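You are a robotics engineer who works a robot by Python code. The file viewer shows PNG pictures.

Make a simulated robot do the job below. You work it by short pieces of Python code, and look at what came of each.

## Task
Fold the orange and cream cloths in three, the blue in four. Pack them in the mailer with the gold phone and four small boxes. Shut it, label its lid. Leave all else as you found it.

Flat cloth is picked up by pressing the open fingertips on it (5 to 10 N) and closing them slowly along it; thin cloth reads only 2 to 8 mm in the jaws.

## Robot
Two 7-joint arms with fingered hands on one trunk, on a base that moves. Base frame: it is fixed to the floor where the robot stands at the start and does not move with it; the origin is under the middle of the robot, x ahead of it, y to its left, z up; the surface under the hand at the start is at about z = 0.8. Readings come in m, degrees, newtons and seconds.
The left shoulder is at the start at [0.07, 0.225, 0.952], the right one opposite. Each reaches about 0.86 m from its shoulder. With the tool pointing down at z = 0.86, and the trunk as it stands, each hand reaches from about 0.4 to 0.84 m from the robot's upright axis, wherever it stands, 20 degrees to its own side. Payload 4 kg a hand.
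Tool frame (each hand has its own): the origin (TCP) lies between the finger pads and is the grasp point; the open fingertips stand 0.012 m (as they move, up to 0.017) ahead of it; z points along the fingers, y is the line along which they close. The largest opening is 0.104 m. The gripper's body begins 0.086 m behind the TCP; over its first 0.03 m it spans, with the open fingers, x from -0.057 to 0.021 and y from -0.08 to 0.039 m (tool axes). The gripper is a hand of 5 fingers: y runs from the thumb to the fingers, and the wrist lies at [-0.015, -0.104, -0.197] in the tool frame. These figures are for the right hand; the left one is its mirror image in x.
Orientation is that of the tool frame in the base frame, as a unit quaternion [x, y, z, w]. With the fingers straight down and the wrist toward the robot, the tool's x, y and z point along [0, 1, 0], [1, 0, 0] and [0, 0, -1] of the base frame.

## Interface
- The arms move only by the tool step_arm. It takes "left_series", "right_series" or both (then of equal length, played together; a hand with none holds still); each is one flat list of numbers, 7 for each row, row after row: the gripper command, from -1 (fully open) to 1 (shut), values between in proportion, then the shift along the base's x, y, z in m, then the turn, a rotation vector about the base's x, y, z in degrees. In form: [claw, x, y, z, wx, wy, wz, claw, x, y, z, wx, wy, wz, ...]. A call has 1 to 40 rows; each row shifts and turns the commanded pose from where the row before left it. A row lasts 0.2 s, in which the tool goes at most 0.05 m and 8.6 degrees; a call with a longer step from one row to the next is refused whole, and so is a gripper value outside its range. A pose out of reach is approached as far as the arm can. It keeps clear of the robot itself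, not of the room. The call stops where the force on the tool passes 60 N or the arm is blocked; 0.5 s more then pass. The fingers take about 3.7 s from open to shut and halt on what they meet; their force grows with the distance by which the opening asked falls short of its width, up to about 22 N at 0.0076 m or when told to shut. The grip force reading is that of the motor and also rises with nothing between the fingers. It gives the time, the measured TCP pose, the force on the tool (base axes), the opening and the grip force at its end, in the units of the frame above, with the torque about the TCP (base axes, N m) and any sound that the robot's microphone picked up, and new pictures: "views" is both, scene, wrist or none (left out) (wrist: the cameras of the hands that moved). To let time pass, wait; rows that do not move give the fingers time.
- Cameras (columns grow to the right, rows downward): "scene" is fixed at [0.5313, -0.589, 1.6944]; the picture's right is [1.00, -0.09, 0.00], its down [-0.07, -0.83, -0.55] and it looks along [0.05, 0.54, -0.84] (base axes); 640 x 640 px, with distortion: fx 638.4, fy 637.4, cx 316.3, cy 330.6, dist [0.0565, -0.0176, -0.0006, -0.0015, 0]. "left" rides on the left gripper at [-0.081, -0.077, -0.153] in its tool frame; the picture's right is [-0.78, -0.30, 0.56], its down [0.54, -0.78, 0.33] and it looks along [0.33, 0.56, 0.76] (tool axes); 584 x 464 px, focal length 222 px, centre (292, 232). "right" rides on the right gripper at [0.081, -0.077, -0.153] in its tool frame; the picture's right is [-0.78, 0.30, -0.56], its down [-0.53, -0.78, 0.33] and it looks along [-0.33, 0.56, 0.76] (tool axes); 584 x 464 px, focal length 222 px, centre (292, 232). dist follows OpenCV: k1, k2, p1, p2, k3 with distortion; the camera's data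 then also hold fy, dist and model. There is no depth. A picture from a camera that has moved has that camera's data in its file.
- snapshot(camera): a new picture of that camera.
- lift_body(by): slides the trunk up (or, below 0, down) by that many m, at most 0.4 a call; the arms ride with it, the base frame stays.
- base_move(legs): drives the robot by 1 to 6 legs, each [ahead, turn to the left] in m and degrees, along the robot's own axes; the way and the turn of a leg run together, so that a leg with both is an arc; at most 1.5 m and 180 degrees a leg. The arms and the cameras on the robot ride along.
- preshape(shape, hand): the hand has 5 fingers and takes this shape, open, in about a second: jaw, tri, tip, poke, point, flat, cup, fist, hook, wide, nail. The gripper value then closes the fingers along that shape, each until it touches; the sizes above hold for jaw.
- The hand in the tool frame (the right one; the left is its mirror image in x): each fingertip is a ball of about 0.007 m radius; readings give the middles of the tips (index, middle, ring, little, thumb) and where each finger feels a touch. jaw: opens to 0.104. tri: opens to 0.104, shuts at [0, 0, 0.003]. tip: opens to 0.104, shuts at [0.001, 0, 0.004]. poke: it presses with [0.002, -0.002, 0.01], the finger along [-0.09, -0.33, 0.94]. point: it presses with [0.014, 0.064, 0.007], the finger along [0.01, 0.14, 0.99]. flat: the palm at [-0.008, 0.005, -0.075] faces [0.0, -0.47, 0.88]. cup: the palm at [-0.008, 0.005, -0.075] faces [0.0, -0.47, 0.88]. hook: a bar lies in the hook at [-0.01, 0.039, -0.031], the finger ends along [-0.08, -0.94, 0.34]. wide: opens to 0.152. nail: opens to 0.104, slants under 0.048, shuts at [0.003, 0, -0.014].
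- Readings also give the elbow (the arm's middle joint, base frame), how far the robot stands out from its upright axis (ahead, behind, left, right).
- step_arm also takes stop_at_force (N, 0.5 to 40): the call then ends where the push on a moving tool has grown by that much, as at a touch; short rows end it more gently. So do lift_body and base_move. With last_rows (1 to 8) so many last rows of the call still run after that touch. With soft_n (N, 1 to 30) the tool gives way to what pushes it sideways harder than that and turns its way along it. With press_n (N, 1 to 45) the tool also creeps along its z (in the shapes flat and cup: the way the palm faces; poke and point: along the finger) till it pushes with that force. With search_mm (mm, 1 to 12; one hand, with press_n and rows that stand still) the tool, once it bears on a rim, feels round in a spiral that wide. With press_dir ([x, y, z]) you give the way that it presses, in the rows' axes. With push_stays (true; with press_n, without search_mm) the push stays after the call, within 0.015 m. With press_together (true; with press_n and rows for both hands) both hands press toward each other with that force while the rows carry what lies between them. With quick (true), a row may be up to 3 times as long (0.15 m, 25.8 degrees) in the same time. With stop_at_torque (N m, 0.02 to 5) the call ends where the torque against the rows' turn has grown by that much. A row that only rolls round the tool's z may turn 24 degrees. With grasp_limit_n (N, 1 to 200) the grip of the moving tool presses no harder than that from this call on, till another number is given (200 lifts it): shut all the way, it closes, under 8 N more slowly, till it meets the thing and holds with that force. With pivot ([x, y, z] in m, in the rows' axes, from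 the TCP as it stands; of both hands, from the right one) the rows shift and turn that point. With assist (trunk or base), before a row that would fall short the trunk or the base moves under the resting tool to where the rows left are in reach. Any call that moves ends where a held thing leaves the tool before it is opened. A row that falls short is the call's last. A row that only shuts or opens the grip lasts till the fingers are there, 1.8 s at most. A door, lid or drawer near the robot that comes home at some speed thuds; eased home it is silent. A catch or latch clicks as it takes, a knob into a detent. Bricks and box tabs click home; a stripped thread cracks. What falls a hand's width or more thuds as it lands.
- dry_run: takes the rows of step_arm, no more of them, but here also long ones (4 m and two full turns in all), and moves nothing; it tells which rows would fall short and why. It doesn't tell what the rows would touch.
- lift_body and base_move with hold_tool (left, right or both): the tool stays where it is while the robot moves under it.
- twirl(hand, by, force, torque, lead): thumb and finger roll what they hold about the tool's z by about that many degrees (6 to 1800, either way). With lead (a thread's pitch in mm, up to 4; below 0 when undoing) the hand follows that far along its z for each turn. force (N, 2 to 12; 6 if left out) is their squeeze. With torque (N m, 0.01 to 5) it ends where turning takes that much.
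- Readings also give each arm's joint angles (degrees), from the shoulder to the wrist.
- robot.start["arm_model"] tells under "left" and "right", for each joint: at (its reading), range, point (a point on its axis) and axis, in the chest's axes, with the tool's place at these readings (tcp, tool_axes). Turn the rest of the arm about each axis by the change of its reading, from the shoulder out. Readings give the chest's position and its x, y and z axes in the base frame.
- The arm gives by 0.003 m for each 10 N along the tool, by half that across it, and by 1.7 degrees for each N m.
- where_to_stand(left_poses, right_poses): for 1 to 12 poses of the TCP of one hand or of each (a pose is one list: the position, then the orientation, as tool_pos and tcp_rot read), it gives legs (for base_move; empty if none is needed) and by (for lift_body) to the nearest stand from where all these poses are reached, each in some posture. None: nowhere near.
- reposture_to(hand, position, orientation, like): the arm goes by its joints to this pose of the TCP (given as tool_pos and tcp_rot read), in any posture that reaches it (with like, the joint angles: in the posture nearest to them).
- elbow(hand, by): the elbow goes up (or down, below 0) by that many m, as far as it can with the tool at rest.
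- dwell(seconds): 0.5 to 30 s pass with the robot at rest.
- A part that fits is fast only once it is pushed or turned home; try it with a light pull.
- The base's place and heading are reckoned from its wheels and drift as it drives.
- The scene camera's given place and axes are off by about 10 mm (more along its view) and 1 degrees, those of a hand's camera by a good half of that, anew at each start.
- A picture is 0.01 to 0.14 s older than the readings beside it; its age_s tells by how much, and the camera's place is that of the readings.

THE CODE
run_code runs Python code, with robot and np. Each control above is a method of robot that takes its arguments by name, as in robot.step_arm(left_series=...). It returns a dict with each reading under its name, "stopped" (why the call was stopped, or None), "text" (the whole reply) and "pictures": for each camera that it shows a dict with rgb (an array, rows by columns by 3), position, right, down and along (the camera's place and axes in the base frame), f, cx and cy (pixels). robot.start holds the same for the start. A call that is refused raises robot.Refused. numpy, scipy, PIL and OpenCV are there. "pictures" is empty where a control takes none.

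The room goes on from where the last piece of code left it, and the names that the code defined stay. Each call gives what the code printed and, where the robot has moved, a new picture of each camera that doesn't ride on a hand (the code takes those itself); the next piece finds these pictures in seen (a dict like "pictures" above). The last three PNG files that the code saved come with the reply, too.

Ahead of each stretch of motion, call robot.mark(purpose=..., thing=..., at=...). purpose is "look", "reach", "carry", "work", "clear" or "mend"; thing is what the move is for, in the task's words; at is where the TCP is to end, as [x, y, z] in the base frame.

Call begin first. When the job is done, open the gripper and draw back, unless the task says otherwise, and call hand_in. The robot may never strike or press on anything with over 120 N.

Request:
begin()

```text
The code runs in /workdir/runs/start0.
clock: 0.0
left_tool_pos: [0.4486, 0.4159, 0.9749]
left_tcp_rot: [0.707, 0.707, -0.001, 0.001]
left_ft_force: [0.0, 0.0, 0.0]
left_torque: [0.0, 0.0, 0.0]
left_gripper_width: 0.1037
left_grip_force: 0.0
left_shape: jaw
left_fingertips: [[-0.0057, 0.0579, 0.0035], [0.0112, 0.0594, 0.005], [0.0274, 0.06, -0.0004], [0.043, 0.057, -0.0191], [-0.0002, -0.0591, 0.0026]]
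left_joint angles: [90.0, 79.7, -46.6, 108.4, 86.3, -98.4, 25.9]
left_elbow: [0.143, 0.547, 0.966]
right_tool_pos: [0.5391, -0.0335, 0.9309]
right_tcp_rot: [0.707, 0.707, 0.0, 0.0]
right_ft_force: [0.0, 0.0, 0.0]
right_torque: [0.0, 0.0, 0.0]
right_gripper_width: 0.1037
right_grip_force: 0.0
right_shape: jaw
right_fingertips: [[0.0065, 0.0587, 0.0027], [-0.0112, 0.0588, 0.0043], [-0.0278, 0.0596, 0.0], [-0.0429, 0.057, -0.0184], [0.0001, -0.0591, 0.0022]]
right_joint angles: [106.4, 23.7, -78.4, 100.2, -108.1, 96.1, -106.4]
right_elbow: [0.366, -0.34, 1.044]
trunk travel left (down, up): [-0.447, 0.493]
robot x, y, heading: [-0.0021, 0.0021, 0.0]
stands out: [0.62, 0.27, 0.62, 0.4]
chest position: [0.0002, 0.0002, 0.9519]
chest axes: [[1.0, 0.0, -0.0002], [0.0, 1.0, -0.0002], [0.0002, 0.0002, 1.0]]
at 0 s; pictures: scene
```

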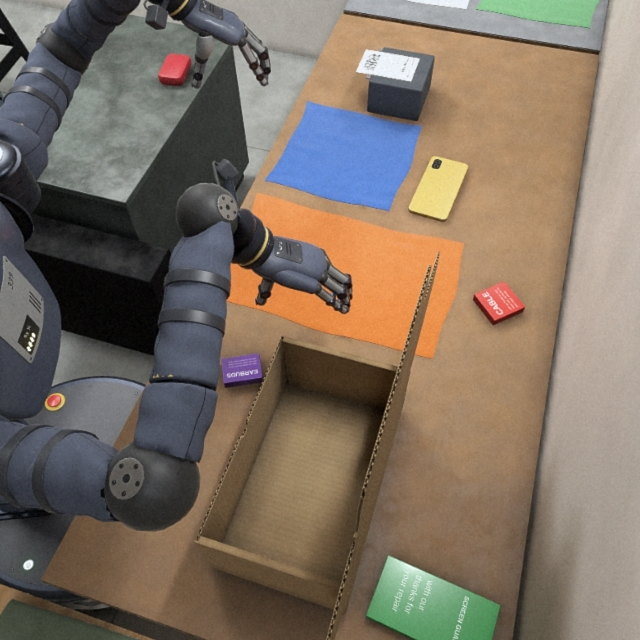

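```python
import numpy as np, cv2, json
from PIL import Image
print(robot.start.keys())
print(robot.start['text'] if 'text' in robot.start else '')
print(robot.start['arm_model'])
for c in ['scene','left','right']:
    r=robot.snapshot(camera=c)
    p=r['pictures'][c]
    print(c,{k:v for k,v in p.items() if k!='rgb'})
    im=Image.fromarray(p['rgb'])
    im=im.resize((im.width*2,im.height*2),Image.LANCZOS)
    im.save(f'{c}0.png')
print([m for m in dir(robot) if not m.startswith('_')])
```

```text
dict_keys(['stopped', 'text', 'clock', 'left_tool_pos', 'left_tcp_rot', 'left_ft_force', 'left_torque', 'left_gripper_width', 'left_grip_force', 'left_shape', 'left_fingertips', 'left_joint angles', 'left_elbow', 'right_tool_pos', 'right_tcp_rot', 'right_ft_force', 'right_torque', 'right_gripper_width', 'right_grip_force', 'right_shape', 'right_fingertips', 'right_joint angles', 'right_elbow', 'trunk travel left (down, up)', 'robot x, y, heading', 'stands out', 'chest position', 'chest axes', 'pictures', 'arm_model'])
clock: 0.0
left_tool_pos: [0.4486, 0.4159, 0.9749]
left_tcp_rot: [0.707, 0.707, -0.001, 0.001]
left_ft_force: [0.0, 0.0, 0.0]
left_torque: [0.0, 0.0, 0.0]
left_gripper_width: 0.1037
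left_grip_force: 0.0
left_shape: jaw
left_fingertips: [[-0.0057, 0.0579, 0.0035], [0.0112, 0.0594, 0.005], [0.0274, 0.06, -0.0004], [0.043, 0.057, -0.0191], [-0.0002, -0.0591, 0.0026]]
left_joint angles: [90.0, 79.7, -46.6, 108.4, 86.3, -98.4, 25.9]
left_elbow: [0.143, 0.547, 0.966]
right_tool_pos: [0.5391, -0.0335, 0.9309]
right_tcp_rot: [0.707, 0.707, 0.0, 0.0]
right_ft_force: [0.0, 0.0, 0.0]
right_torque: [0.0, 0.0, 0.0]
right_gripper_width: 0.1037
right_grip_force: 0.0
right_shape: jaw
right_fingertips: [[0.0065, 0.0587, 0.0027], [-0.0112, 0.0588, 0.0043], [-0.0278, 0.0596, 0.0], [-0.0429, 0.057, -0.0184], [0.0001, -0.0591, 0.0022]]
right_joint angles: [106.4, 23.7, -78.4, 100.2, -108.1, 96.1, -106.4]
right_elbow: [0.366, -0.34, 1.044]
trunk travel left (down, up): [-0.447, 0.493]
robot x, y, heading: [-0.0021, 0.0021, 0.0]
stands out: [0.62, 0.27, 0.62, 0.4]
chest position: [0.0002, 0.0002, 0.9519]
chest axes: [[1.0, 0.0, -0.0002], [0.0, 1.0, -0.0002], [0.0002, 0.0002, 1.0]]
{'left': {'at': [89.98, 79.74, -46.57, 108.35, 86.3, -98.38, 25.95], 'range': [[-66.0, 170.0], [-23.0, 147.0], [-147.0, 147.0], [2.0, 144.0], [-164.0, 164.0], [-115.0, 115.0], [-172.0, 172.0]], 'point': [[0.0698, 0.1548, 0.0001], [0.0698, 0.2248, 0.0001], [0.0875, 0.3223, 0.0001], [0.1429, 0.547, 0.0139], [0.2125, 0.5219, 0.083], [0.3437, 0.4307, 0.2205], [0.3768, 0.4307, 0.1766]], 'axis': [[0.0, -1.0, -0.0002], [0.0001, -0.0002, 1.0], [-0.1782, -0.984, -0.0001], [0.6764, -0.1224, -0.7263], [-0.6222, 0.4327, -0.6524], [-0.3496, -0.8992, -0.263], [-0.6023, 0.0007, 0.7983]], 'slides': [False, False, False, False, False, False, False], 'tcp': [0.4483, 0.4155, 0.0233], 'tool_axes': [[0.0004, 1.0, -0.0006], [1.0, -0.0004, 0.0006], [0.0006, -0.0006, -1.0]]}, 'right': {'at': [106.44, 23.68, -78.44, 100.18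, -108.07, 96.09, -106.37], 'range': [[-66.0, 170.0], [-23.0, 147.0], [-147.0, 147.0], [2.0, 144.0], [-164.0, 164.0], [-115.0, 115.0], [-172.0, 172.0]], 'point': [[0.0698, -0.1552, 0.0001], [0.0698, -0.2252, 0.0], [0.1568, -0.2649, 0.0257], [0.3661, -0.3397, 0.0917], [0.4004, -0.2498, 0.123], [0.4342, -0.0487, 0.1764], [0.4674, -0.0488, 0.1325]], 'axis': [[0.0, -1.0, -0.0002], [0.2832, 0.0002, -0.9591], [0.8783, -0.4016, 0.2593], [-0.3547, -0.1837, 0.9168], [0.1603, 0.954, 0.2532], [-0.7657, 0.2821, -0.578], [0.6024, -0.0005, -0.7982]], 'slides': [False, False, False, False, False, False, False], 'tcp': [0.5388, -0.0338, -0.0208], 'tool_axes': [[0.0006, 1.0, -0.0002], [1.0, -0.0006, 0.0007], [0.0007, -0.0002, -1.0]]}}
scene {'position': array([ 0.5313, -0.589 ,  1.6944]), 'right': array([ 0.9962, -0.0871,  0.    ]), 'down': array([-0.073 , -0.835 , -0.5454]), 'along': array([ 0.0475,  0.5433, -0.8382]), 'f': 638.4, 'cx': 316.3, 'cy': 330.6, 'fy': 637.4, 'dist': array([ 0.0565, -0.0176, -0.0006, -0.0015,  0.    ]), 'model': 'radial', 'age_s': 0.05}
left {'position': array([0.3724, 0.3352, 1.1274]), 'right': array([-0.2973, -0.776 , -0.5562]), 'down': array([-0.7765,  0.5355, -0.3323]), 'along': array([ 0.5557,  0.3331, -0.7617]), 'f': 221.6, 'cx': 292.0, 'cy': 232.0, 'age_s': 0.039}
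right {'position': array([0.463 , 0.0474, 1.0831]), 'right': array([ 0.2952, -0.7765,  0.5567]), 'down': array([-0.7776, -0.5339, -0.3323]), 'along': array([ 0.5552, -0.3348, -0.7613]), 'f': 221.6, 'cx': 292.0, 'cy': 232.0, 'age_s': 0.02}
['Refused', 'start']
at 0 s; pictures: scene0.png, left0.png, right0.png
```

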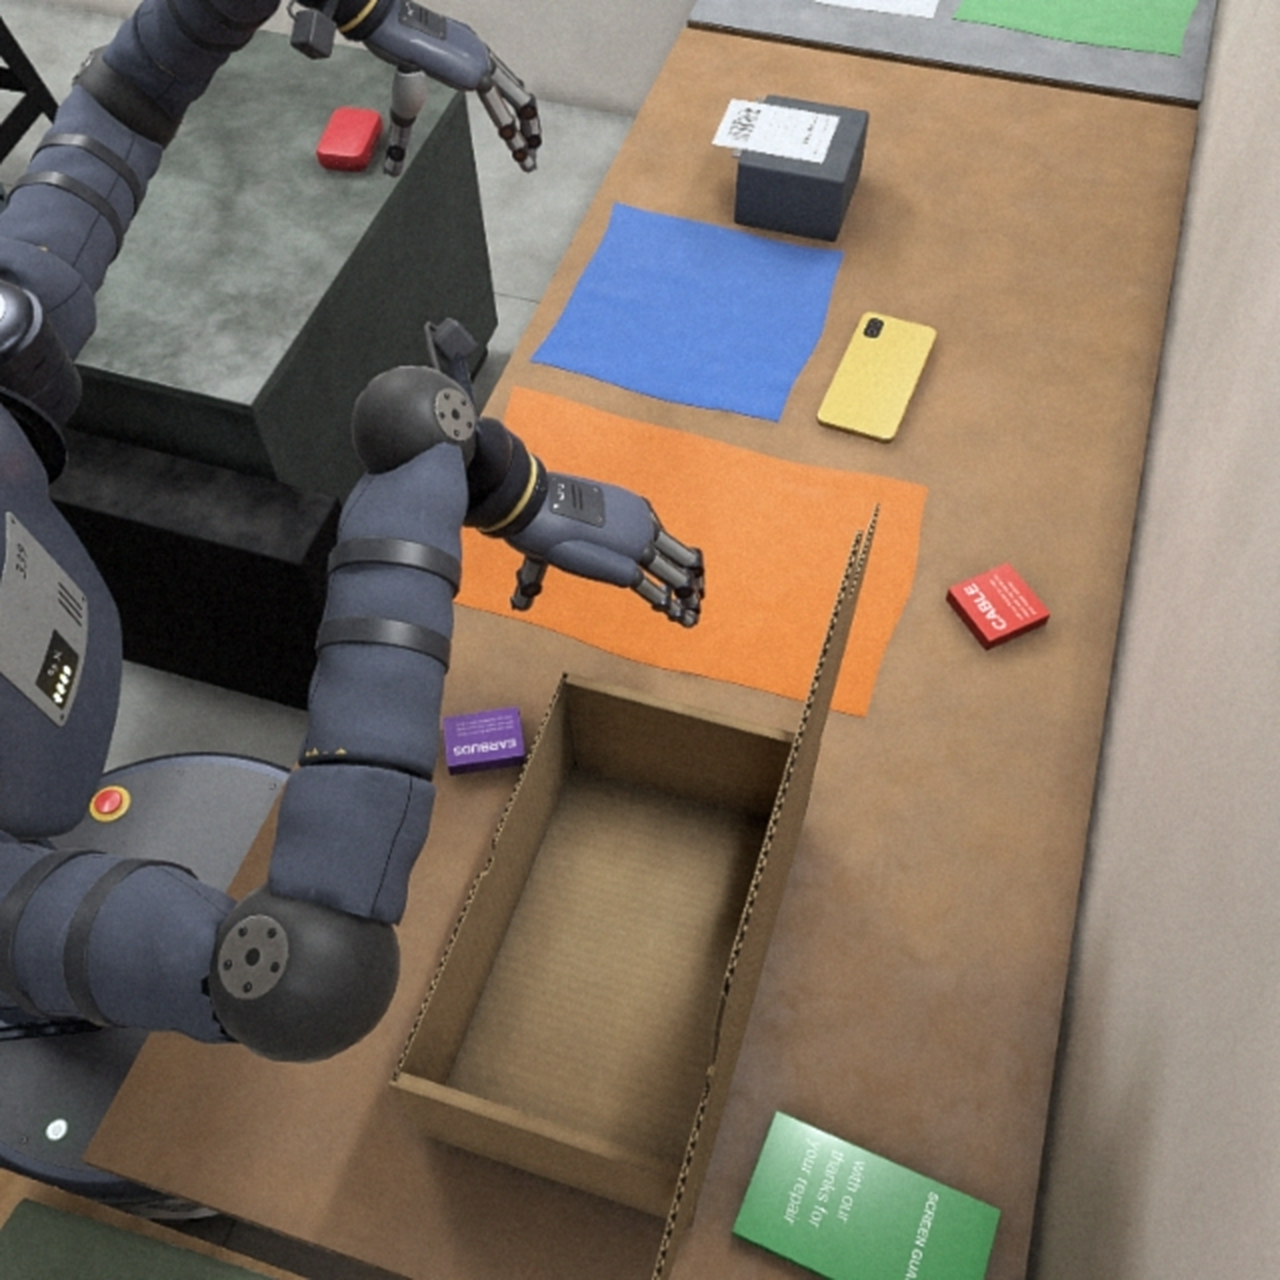

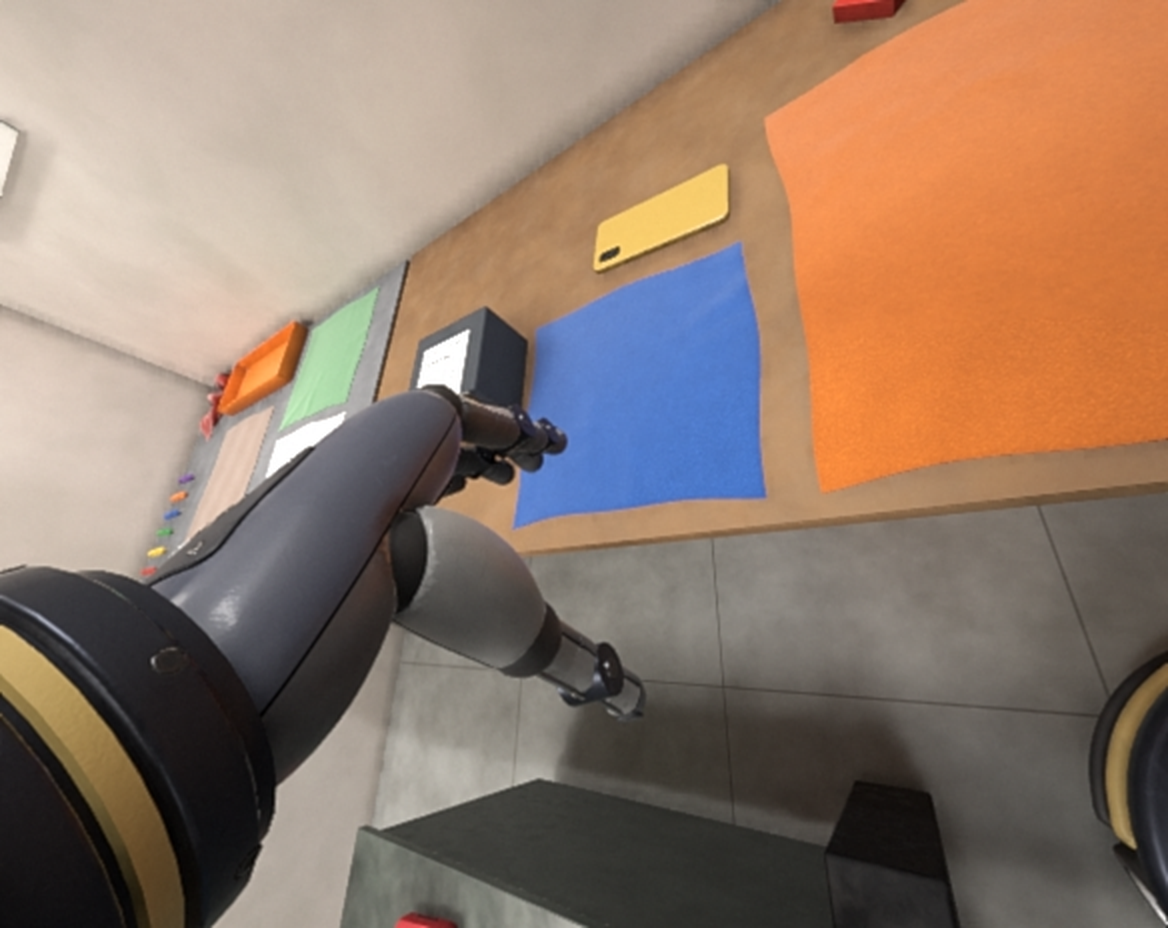

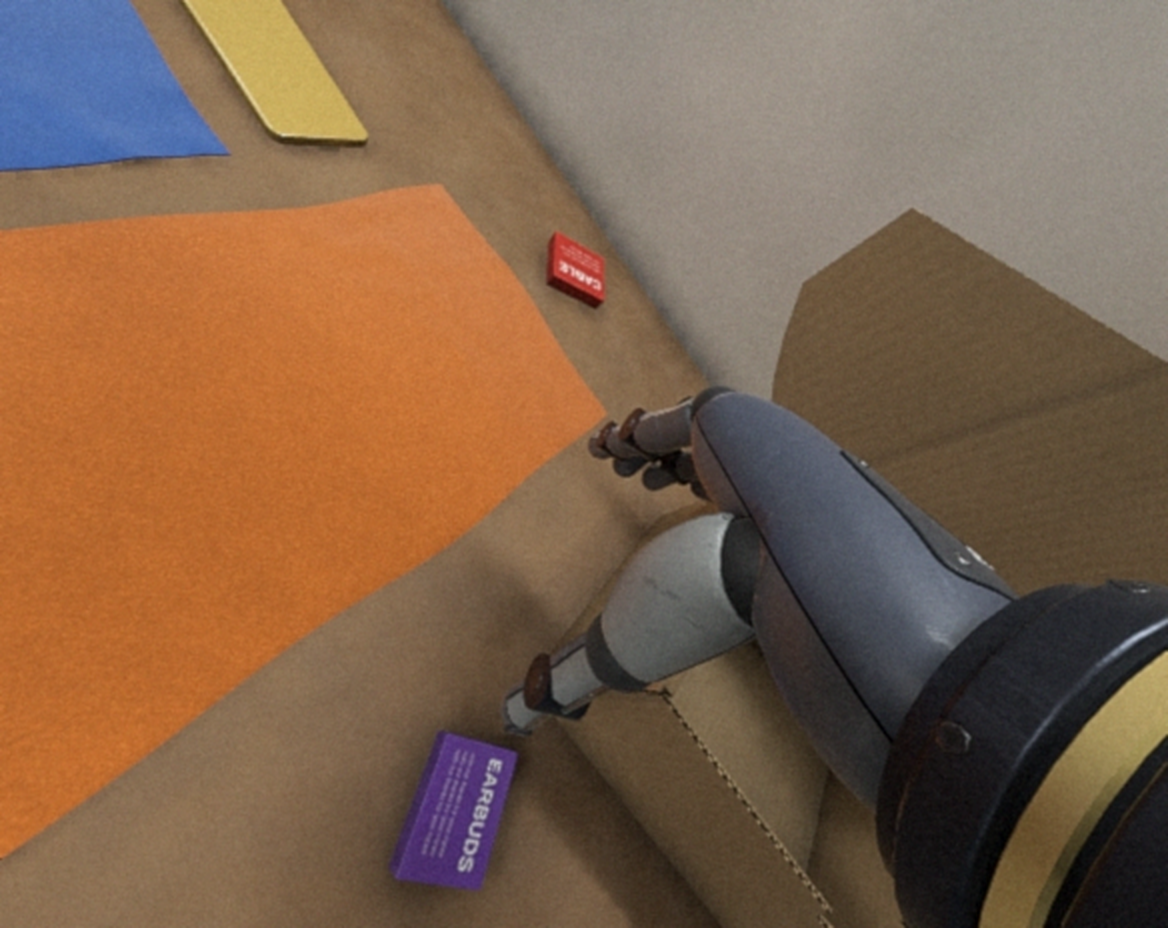

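```python
from scipy.spatial.transform import Rotation as Rot
def cam(p):
    R=np.array([p['right'],p['down'],p['along']],float)
    U,_,Vt=np.linalg.svd(R); R=U@Vt
    K=np.array([[p['f'],0,p['cx']],[0,p.get('fy',p['f']),p['cy']],[0,0,1.]])
    d=np.array(p.get('dist',np.zeros(5)),float)
    return R,np.array(p['position'],float),K,d
def proj(p,P):
    R,t,K,d=cam(p); P=np.atleast_2d(np.array(P,float))
    c=(P-t)@R.T
    x=c[:,0]/c[:,2]; y=c[:,1]/c[:,2]; r2=x*x+y*y
    k=1+d[0]*r2+d[1]*r2*r2+d[4]*r2**3
    xd=x*k+2*d[2]*x*y+d[3]*(r2+2*x*x); yd=y*k+d[2]*(r2+2*y*y)+2*d[3]*x*y
    uv=np.stack([K[0,0]*xd+K[0,2],K[1,1]*yd+K[1,2]],1)
    uv[(c[:,2]<=0.01)|((r2>1.2)&(abs(d[0])>0))]=-1e4
    return uv
def ray(p,uv):
    R,t,K,d=cam(p); uv=np.atleast_2d(np.array(uv,float))
    n=cv2.undistortPoints(uv.reshape(-1,1,2),K,d).reshape(-1,2)
    v=np.c_[n,np.ones(len(n))]@R
    return t,v/np.linalg.norm(v,axis=1,keepdims=True)
def bp(p,uv,z):
    t,v=ray(p,uv); s=(z-t[2])/v[:,2]
    return t+v*s[:,None]
def tri(obs):
    A=np.zeros((3,3));b=np.zeros(3)
    rs=[]
    for p,uv in obs:
        t,v=ray(p,uv);v=v[0];M=np.eye(3)-np.outer(v,v);A+=M;b+=M@t;rs.append((M,t))
    X=np.linalg.solve(A,b)
    return X,[np.linalg.norm(M@(X-t)) for M,t in rs]
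def ortho(p,z,xr,yr,res=0.001,grid=0.1):
    # picture: up = +x, left = +y
    xs=np.arange(xr[1],xr[0],-res); ys=np.arange(yr[1],yr[0],-res)
    X,Y=np.meshgrid(xs,ys,indexing='ij')
    uv=proj(p,np.c_[X.ravel(),Y.ravel(),np.full(X.size,z)]).reshape(*X.shape,2).astype(np.float32)
    im=cv2.remap(np.ascontiguousarray(p['rgb']),uv[...,0],uv[...,1],cv2.INTER_CUBIC)
    if grid:
        ov=im.copy()
        for x in np.arange(np.ceil(xr[0]/grid)*grid,xr[1],grid):
            r=int(round((xr[1]-x)/res)); cv2.line(ov,(0,r),(im.shape[1],r),(255,255,255),1)
        for y in np.arange(np.ceil(yr[0]/grid)*grid,yr[1],grid):
            c=int(round((yr[1]-y)/res)); cv2.line(ov,(c,0),(c,im.shape[0]),(255,255,255),1)
        im=cv2.addWeighted(im,0.7,ov,0.3,0)
        for x in np.arange(np.ceil(xr[0]/grid)*grid,xr[1],grid):
            r=int(round((xr[1]-x)/res)); cv2.putText(im,f'{x:.2f}',(2,r-2),0,0.45,(255,255,0),1)
        for y in np.arange(np.ceil(yr[0]/grid)*grid,yr[1],grid):
            c=int(round((yr[1]-y)/res)); cv2.putText(im,f'{y:.2f}',(c+2,12),0,0.45,(255,255,0),1)
    return im
def save(im,n,s=1):
    im=Image.fromarray(im)
    if s!=1: im=im.resize((int(im.width*s),int(im.height*s)),Image.LANCZOS)
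    im.save(n)
def snap(c): return robot.snapshot(camera=c)['pictures'][c]
def snapavg(c,n=4):
    ps=[snap(c) for i in range(n)]
    p=dict(ps[-1]); p['rgb']=np.mean([q['rgb'].astype(float) for q in ps],0).round().astype(np.uint8); return p
def crop(p,x0,y0,x1,y1,s,n,step=20):
    im=np.array(Image.fromarray(p['rgb'][y0:y1,x0:x1]).resize(((x1-x0)*s,(y1-y0)*s),Image.BICUBIC))
    for x in range((x0//step+1)*step,x1,step):
        c=int((x-x0+.5)*s); cv2.line(im,(c,0),(c,8),(255,255,0),1); cv2.putText(im,str(x),(c-12,20),0,0.4,(255,255,0),1)
    for y in range((y0//step+1)*step,y1,step):
        c=int((y-y0+.5)*s); cv2.line(im,(0,c),(8,c),(255,255,0),1); cv2.putText(im,str(y),(10,c+4),0,0.4,(255,255,0),1)
    Image.fromarray(im).save(n)
S0=snapavg('scene');L0=snapavg('left');R0=snapavg('right')
save(ortho(S0,0.8,(0.0,1.3),(-0.7,1.2),0.0015),'a.png')
save(ortho(L0,0.8,(0.0,1.6),(-0.4,2.4),0.002),'b.png')
crop(L0,40,130,280,320,5,'c.png')
for nm,a,b,c in [('blue c',(390,210),(370.5,121),(115,77)),('orange c',(463.5,243),(382.5,60),(220,92))]:
    print(nm,tri([(S0,a),(L0,b),(R0,c)]))
```

```text
blue c (array([0.736781  , 0.25057335, 0.78781838]), [np.float64(0.013369173139962122), np.float64(0.006730755515508266), np.float64(0.008961713819283597)])
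orange c (array([0.85993699, 0.15394597, 0.78793695]), [np.float64(0.01378261368428681), np.float64(0.006528864482080973), np.float64(0.008561830474221918)])
at 0 s; pictures: a.png, b.png, c.png
```

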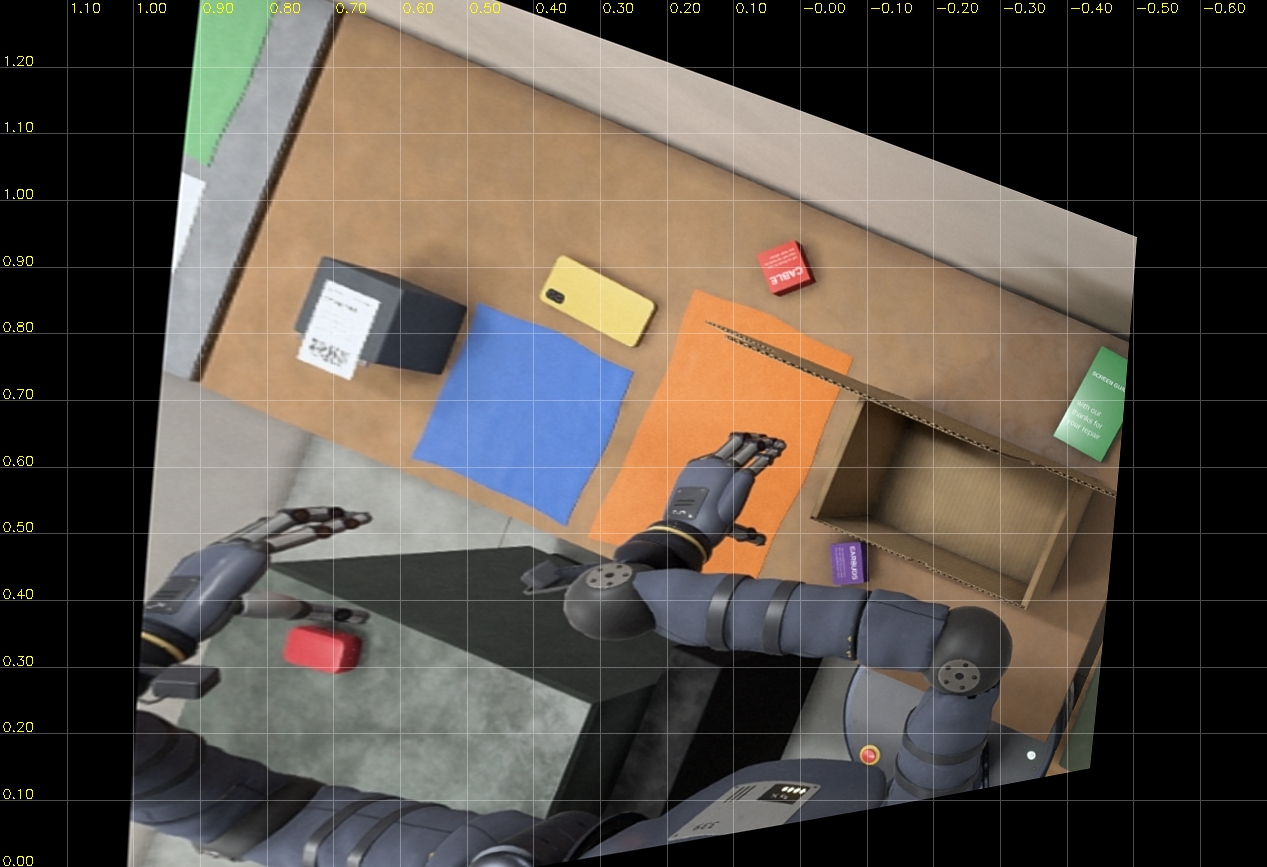

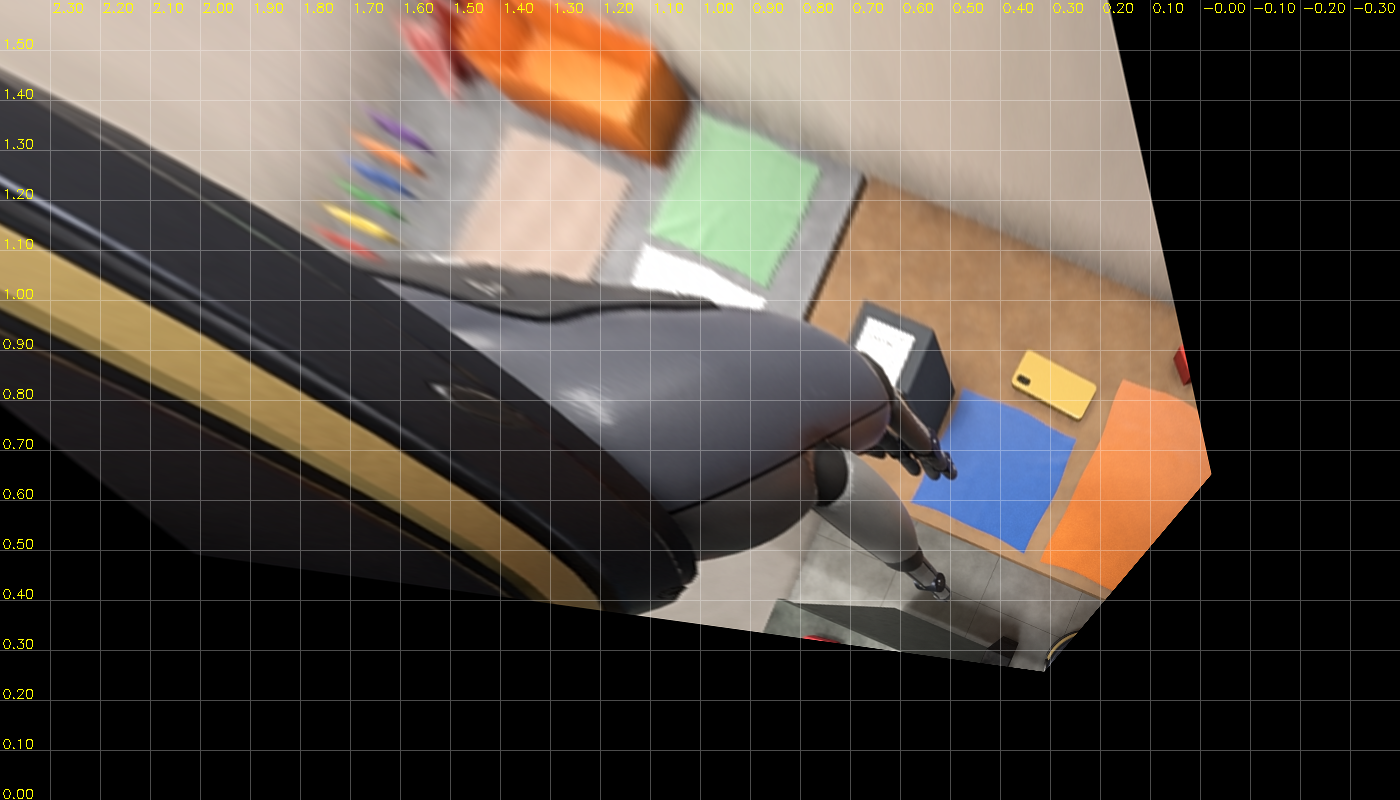

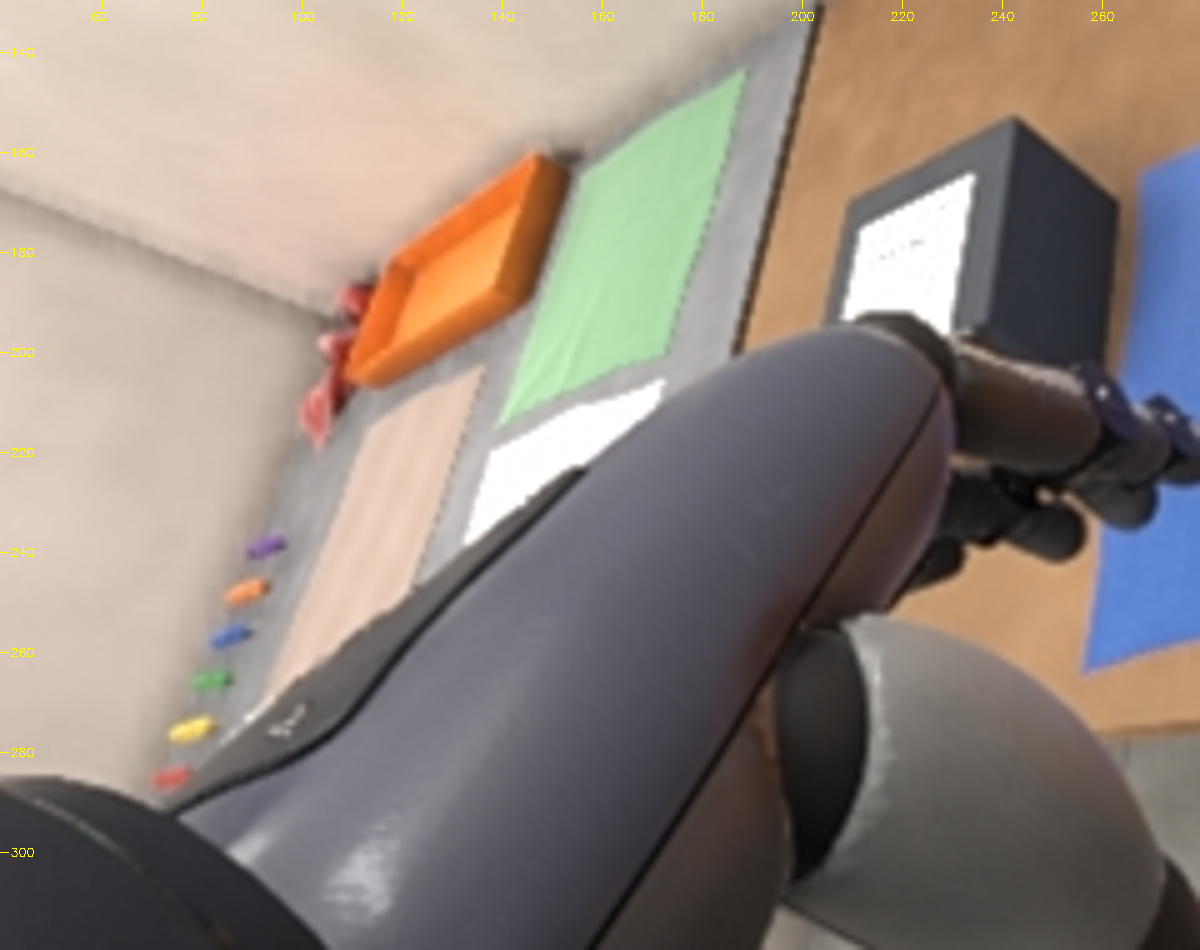

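```python
print('cab floor corner',bp(S0,(248,165),0))
for z in (0.5,0.6,0.7,0.8,0.9): print(z,bp(S0,[(233,46),(127,203),(175,68),(157,265),(166,250)],z).round(3).tolist())
print('black box floor',bp(S0,(154,354),0))
print('cab corner tri',tri([(S0,(233,46)),(L0,(180,414))]))
print('cab floor L',bp(L0,[(270,390),(428,391),(466,397)],0))
print('table corners',bp(S0,[(42,580),(344,14),(600,52),(514,639)],0.8))
save(ortho(R0,0.8,(0.1,1.2),(-0.6,0.7),0.0012),'a.png')
crop(S0,0,480,320,640,4,'b.png')
crop(S0,320,0,640,160,4,'c.png')
```

```text
cab floor corner [[0.43514    1.27841092 0.        ]]
0.5 [[0.435, 1.255, 0.5], [0.153, 0.613, 0.5], [0.259, 1.159, 0.5], [0.238, 0.404, 0.5], [0.257, 0.449, 0.5]]
0.6 [[0.443, 1.101, 0.6], [0.185, 0.513, 0.6], [0.282, 1.013, 0.6], [0.262, 0.321, 0.6], [0.28, 0.362, 0.6]]
0.7 [[0.451, 0.946, 0.7], [0.217, 0.412, 0.7], [0.305, 0.866, 0.7], [0.287, 0.238, 0.7], [0.303, 0.275, 0.7]]
0.8 [[0.459, 0.792, 0.8], [0.248, 0.311, 0.8], [0.328, 0.72, 0.8], [0.311, 0.155, 0.8], [0.326, 0.188, 0.8]]
0.9 [[0.467, 0.638, 0.9], [0.28, 0.211, 0.9], [0.35, 0.574, 0.9], [0.336, 0.071, 0.9], [0.349, 0.101, 0.9]]
black box floor [[0.12210052 0.46694744 0.        ]]
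cab corner tri (array([0.43104154, 1.32703834, 0.46974414]), [np.float64(0.013642445368414777), np.float64(0.013642445368414774)])
cab floor L [[0.41019577 1.28162519 0.        ]
 [0.21791949 0.53778529 0.        ]
 [0.17293372 0.43069929 0.        ]]
table corners [[ 0.18922108 -0.36818538  0.8       ]
 [ 0.72918603  0.89752308  0.8       ]
 [ 1.29270017  0.68954236  0.8       ]
 [ 0.78956824 -0.49255928  0.8       ]]
at 0 s; pictures: a.png, b.png, c.png
```

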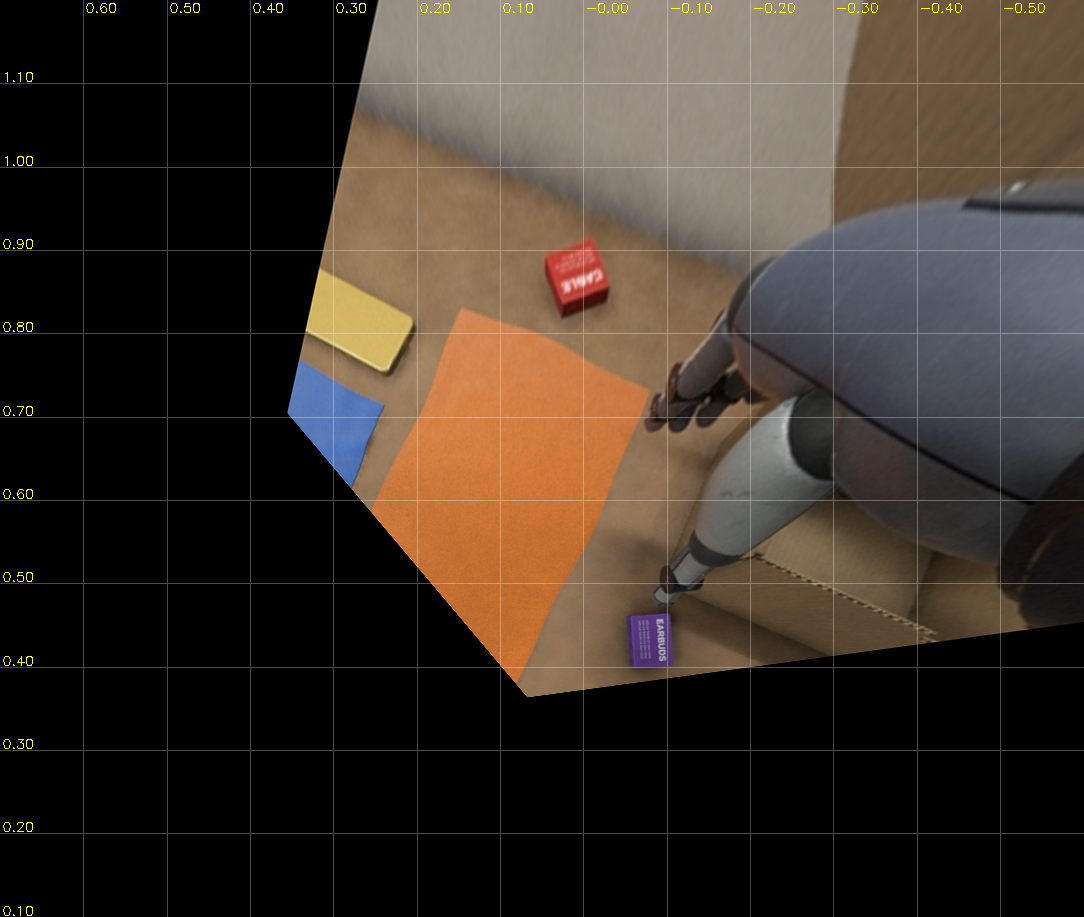

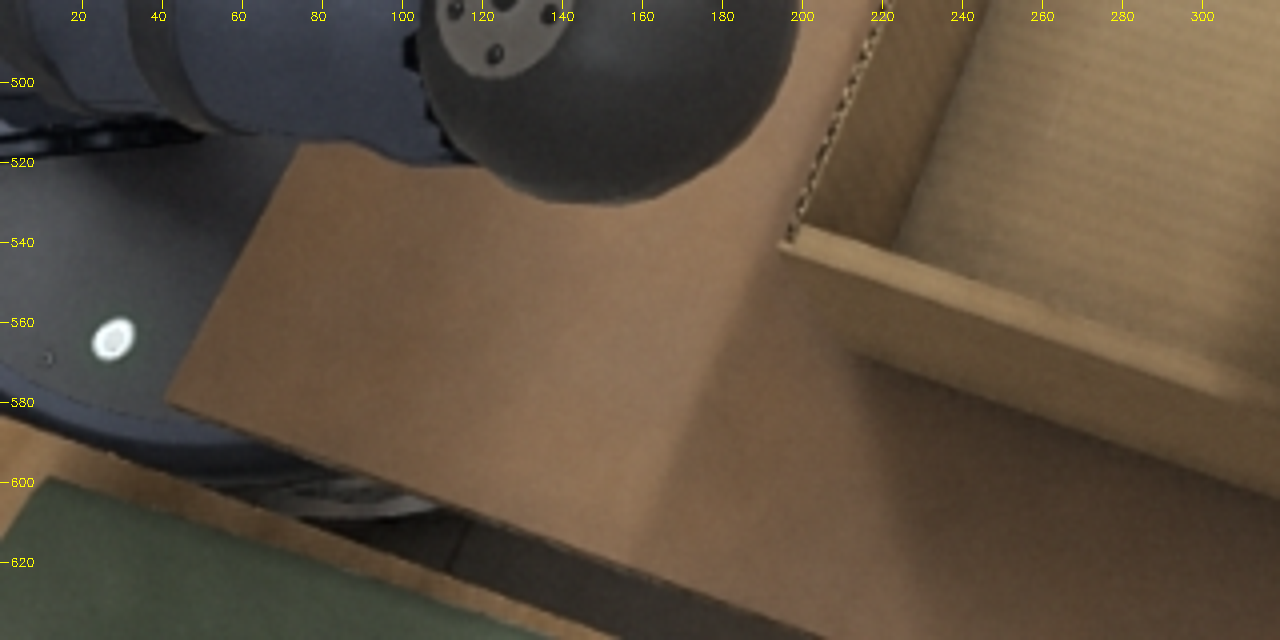

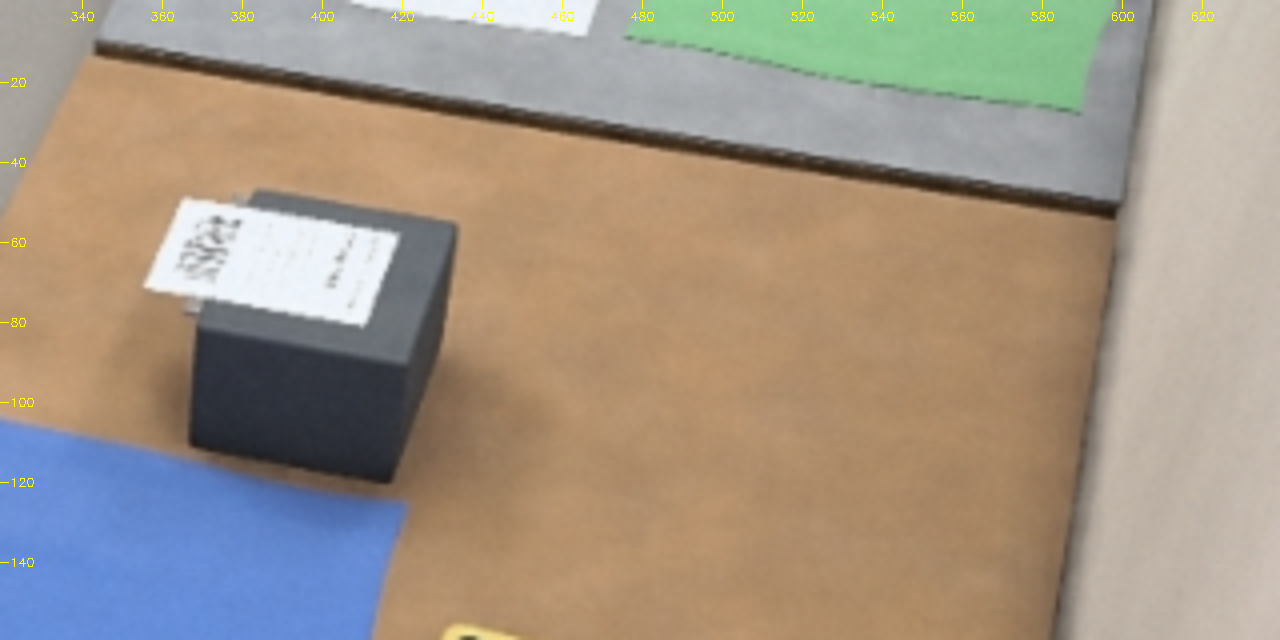

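```python
S0=snapavg('scene',10);L0=snapavg('left',8);R0=snapavg('right',8)
crop(S0,220,170,540,380,4,'a.png')
crop(S0,180,320,440,640,4,'b.png')
crop(L0,340,0,584,280,4,'c.png')
```

```text
at 0 s; pictures: a.png, b.png, c.png
```

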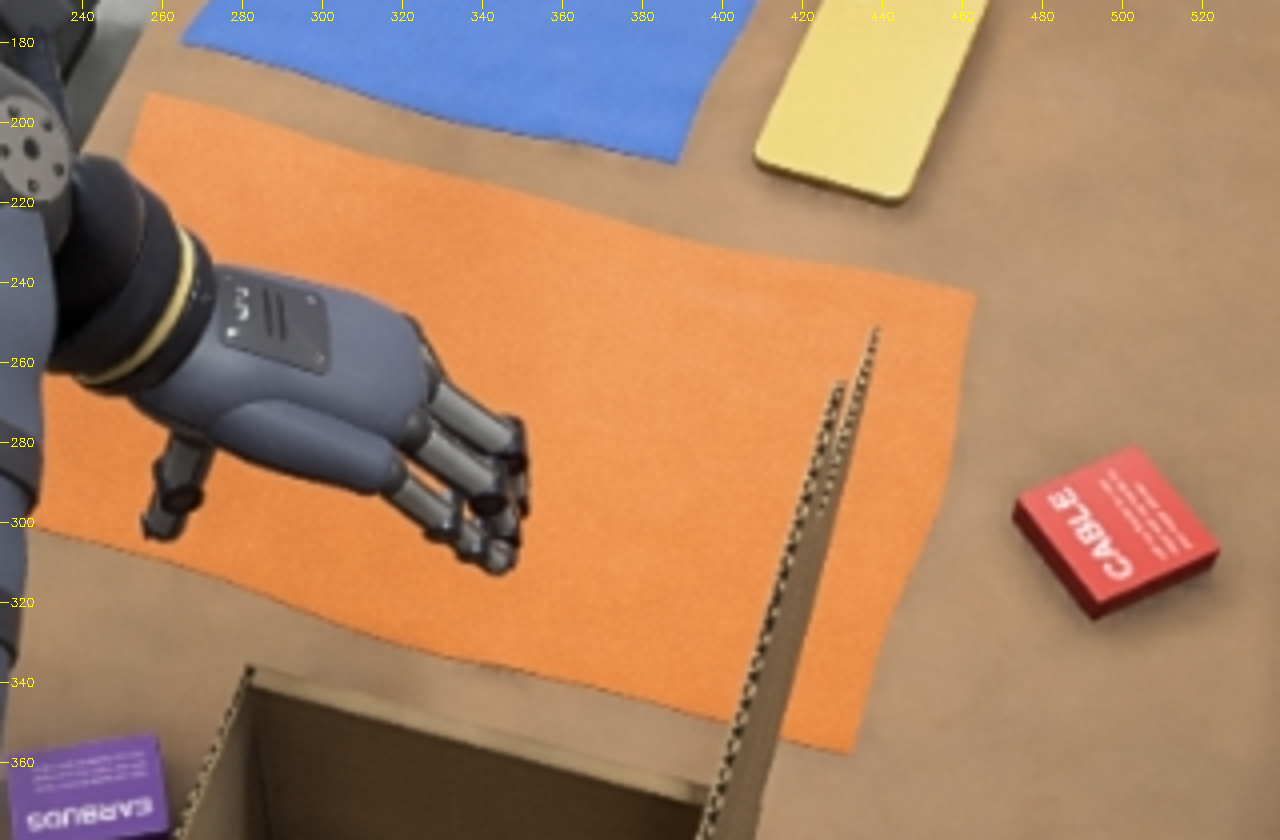

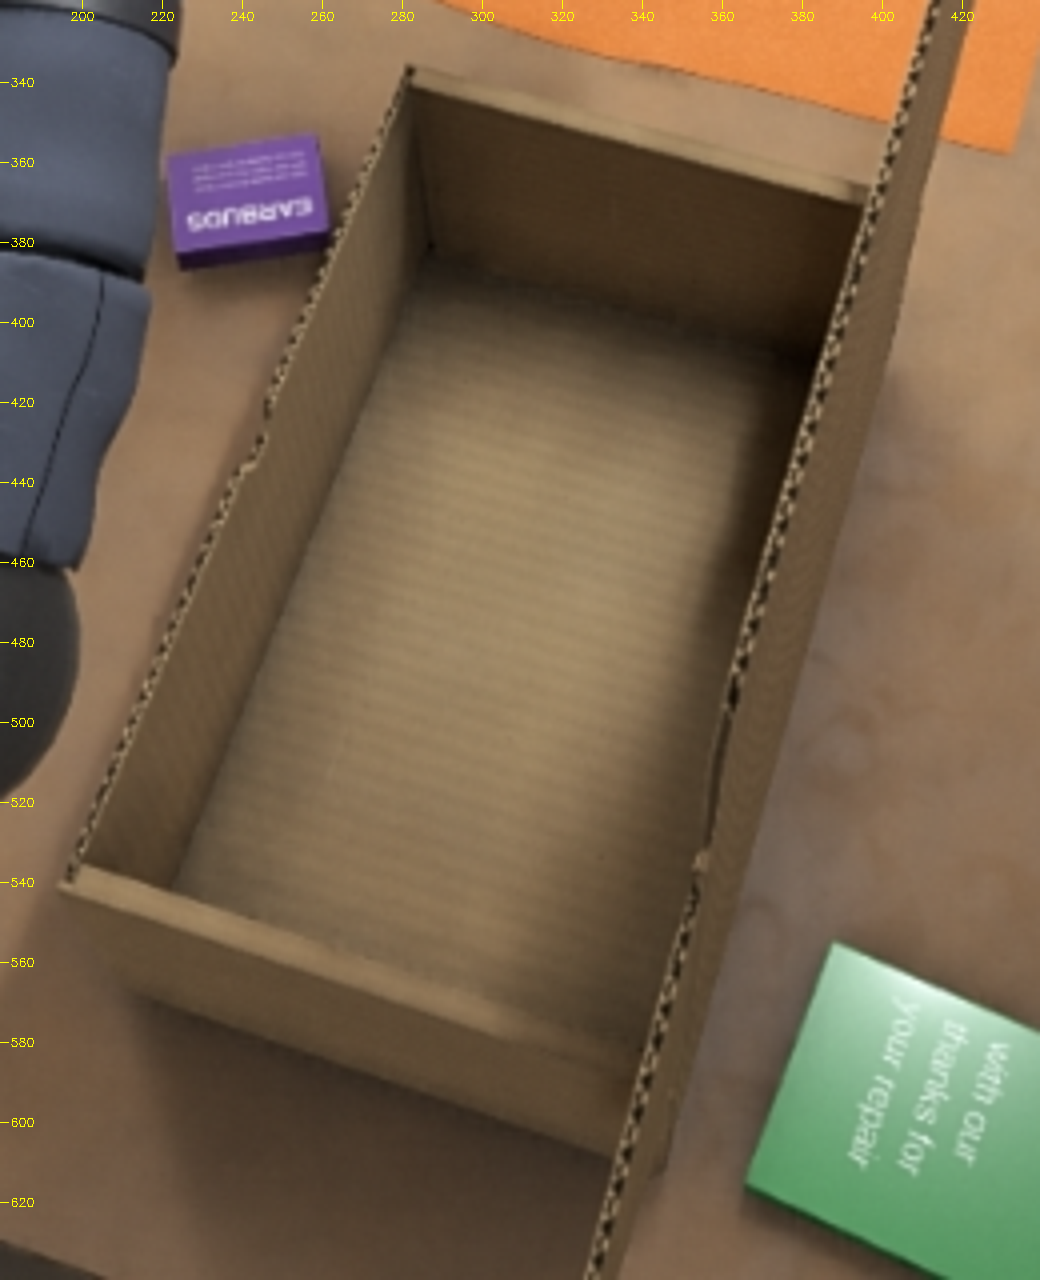

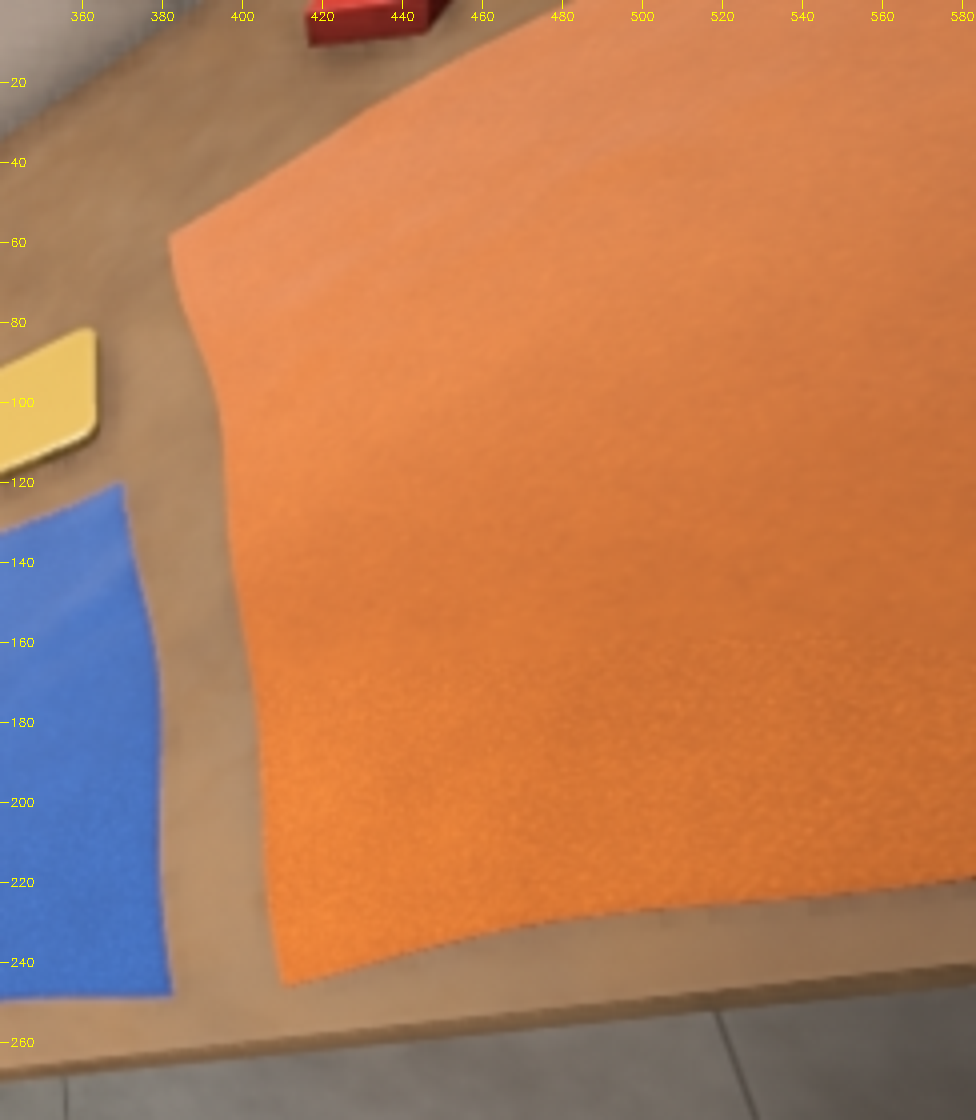

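```python
import time
st=dict(robot.start)
grip={'left':-1.0,'right':-1.0}
LOG=[]
def upd(r):
    global st
    st={**st,**{k:v for k,v in r.items()}}
    return r
def pose(h): return np.array(st[h+'_tool_pos'],float),Rot.from_quat(st[h+'_tcp_rot'])
RD=Rot.from_matrix(np.array([[0,1,0],[1,0,0],[0,0,-1.]]).T)
def Rz(a): return Rot.from_euler('z',a,degrees=True)
def down(yaw,pitch=0,roll=0):
    # yaw: heading of tool y (thumb->fingers); pitch>0: fingers swing forward (wrist lower); roll>0: fingers swing to the left
    return Rz(yaw)*Rot.from_euler('x',roll,degrees=True)*Rot.from_euler('y',-pitch,degrees=True)*RD
def seg(p0,R0,g0,p1,R1,g1,n):
    out=[];rv=(R1*R0.inv()).as_rotvec(degrees=True)
    for i in range(n): out.append([g0+(g1-g0)*(i+1)/n,*((p1-p0)/n),*(rv/n)])
    return out
def nrows(p0,R0,p1,R1,v,w): return max(1,int(np.ceil(np.linalg.norm(p1-p0)/v-1e-6)),int(np.ceil(np.degrees((R1*R0.inv()).magnitude())/w-1e-6)))
def plan(L=None,R=None,v=0.04,w=7.5):
    # L,R: lists of waypoints (pos, rot, grip[, speed]); None entries keep the value
    W={'left':L,'right':R};hs=[h for h in W if W[h] is not None]
    cur={h:(*pose(h),grip[h]) for h in hs};rows={h:[] for h in hs}
    for i in range(len(W[hs[0]])):
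        nxt={};n=1
        for h in hs:
            wp=W[h][i];c=cur[h]
            nxt[h]=(c[0] if wp[0] is None else np.array(wp[0],float),c[1] if wp[1] is None else wp[1],c[2] if len(wp)<3 or wp[2] is None else wp[2])
            n=max(n,nrows(c[0],c[1],nxt[h][0],nxt[h][1],wp[3] if len(wp)>3 else v,w))
        for h in hs: rows[h]+=seg(*cur[h],*nxt[h],n);cur[h]=nxt[h]
    return rows
def ser(rows): return {h+'_series':[float(x) for r in rows[h] for x in r] for h in rows}
def dry(rows):
    r=robot.dry_run(**ser(rows));print(r['text']);return r
def brief(r,hs=('left','right')):
    print('t',r.get('clock'),'stopped:',r.get('stopped'))
    for h in hs:
        print(' ',h,'pos',r[h+'_tool_pos'],'q',r[h+'_tcp_rot'],'F',r[h+'_ft_force'],'w',r[h+'_gripper_width'],'gf',r[h+'_grip_force'],'J',r[h+'_joint angles'],'elb',r[h+'_elbow'])
    known=('clock','left_tool_pos','left_tcp','left_ft_force:','left_torque','left_grip','left_shape','left_fingertips','left_joint','left_elbow','right_tool_pos','right_tcp','right_ft_force:','right_torque','right_grip','right_shape','right_fingertips','right_joint','right_elbow','trunk travel','stands out','chest axes')
    for l in r['text'].split('\n'):
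        if not l.startswith(known): print('  |',l)
def run(rows,**kw):
    n=len(next(iter(rows.values())))
    for a in range(0,n,40):
        part={h:rows[h][a:a+40] for h in rows}
        r=upd(robot.step_arm(**ser(part),**kw))
        for h in part: grip[h]=part[h][-1][0]
        if r['stopped']: break
    brief(r,list(rows));return r
def mark(p,t,at): robot.mark(purpose=p,thing=t,at=[float(x) for x in at])
VIEWS={}
def shot(c,name,n=4):
    p=snapavg(c,n)
    if c!='scene': p['tcp']=pose(c); p['hand']=c; p['base']=list(st['robot x, y, heading'])
    VIEWS[name]=p;return p
for nm,p,c in (('L0',L0,'left'),('R0',R0,'right')):
    p['tcp']=pose(c);p['hand']=c;p['base']=list(st['robot x, y, heading']);VIEWS[nm]=p
VIEWS['S0']=S0
rows=plan(L=[([0.47,0.45,1.22],down(35,15),-1)],R=[([0.42,-0.22,1.20],down(-70,10),-1)])
print(len(rows['left']))
r=dry(rows)
```

```text
10
right hand would fall short: row 10 (row 10: joint 1, 6 at its end (1 is at the shoulder); short by 0.015 m and 3.0 degrees; the last pose is in reach with the trunk moved by 0.05 m; with assist the robot looks for a place from which the rows are in reach)
left fingertips at the last pose, as now bent (base frame): [[0.519, 0.477, 1.232], [0.511, 0.492, 1.232], [0.501, 0.506, 1.236], [0.486, 0.514, 1.253], [0.423, 0.417, 1.203]]
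right fingertips at the last pose, as now bent (base frame): [[0.445, -0.272, 1.207], [0.43, -0.279, 1.206], [0.414, -0.284, 1.21], [0.398, -0.284, 1.229], [0.4, -0.165, 1.188]]
at 0 s; pictures: scene
```

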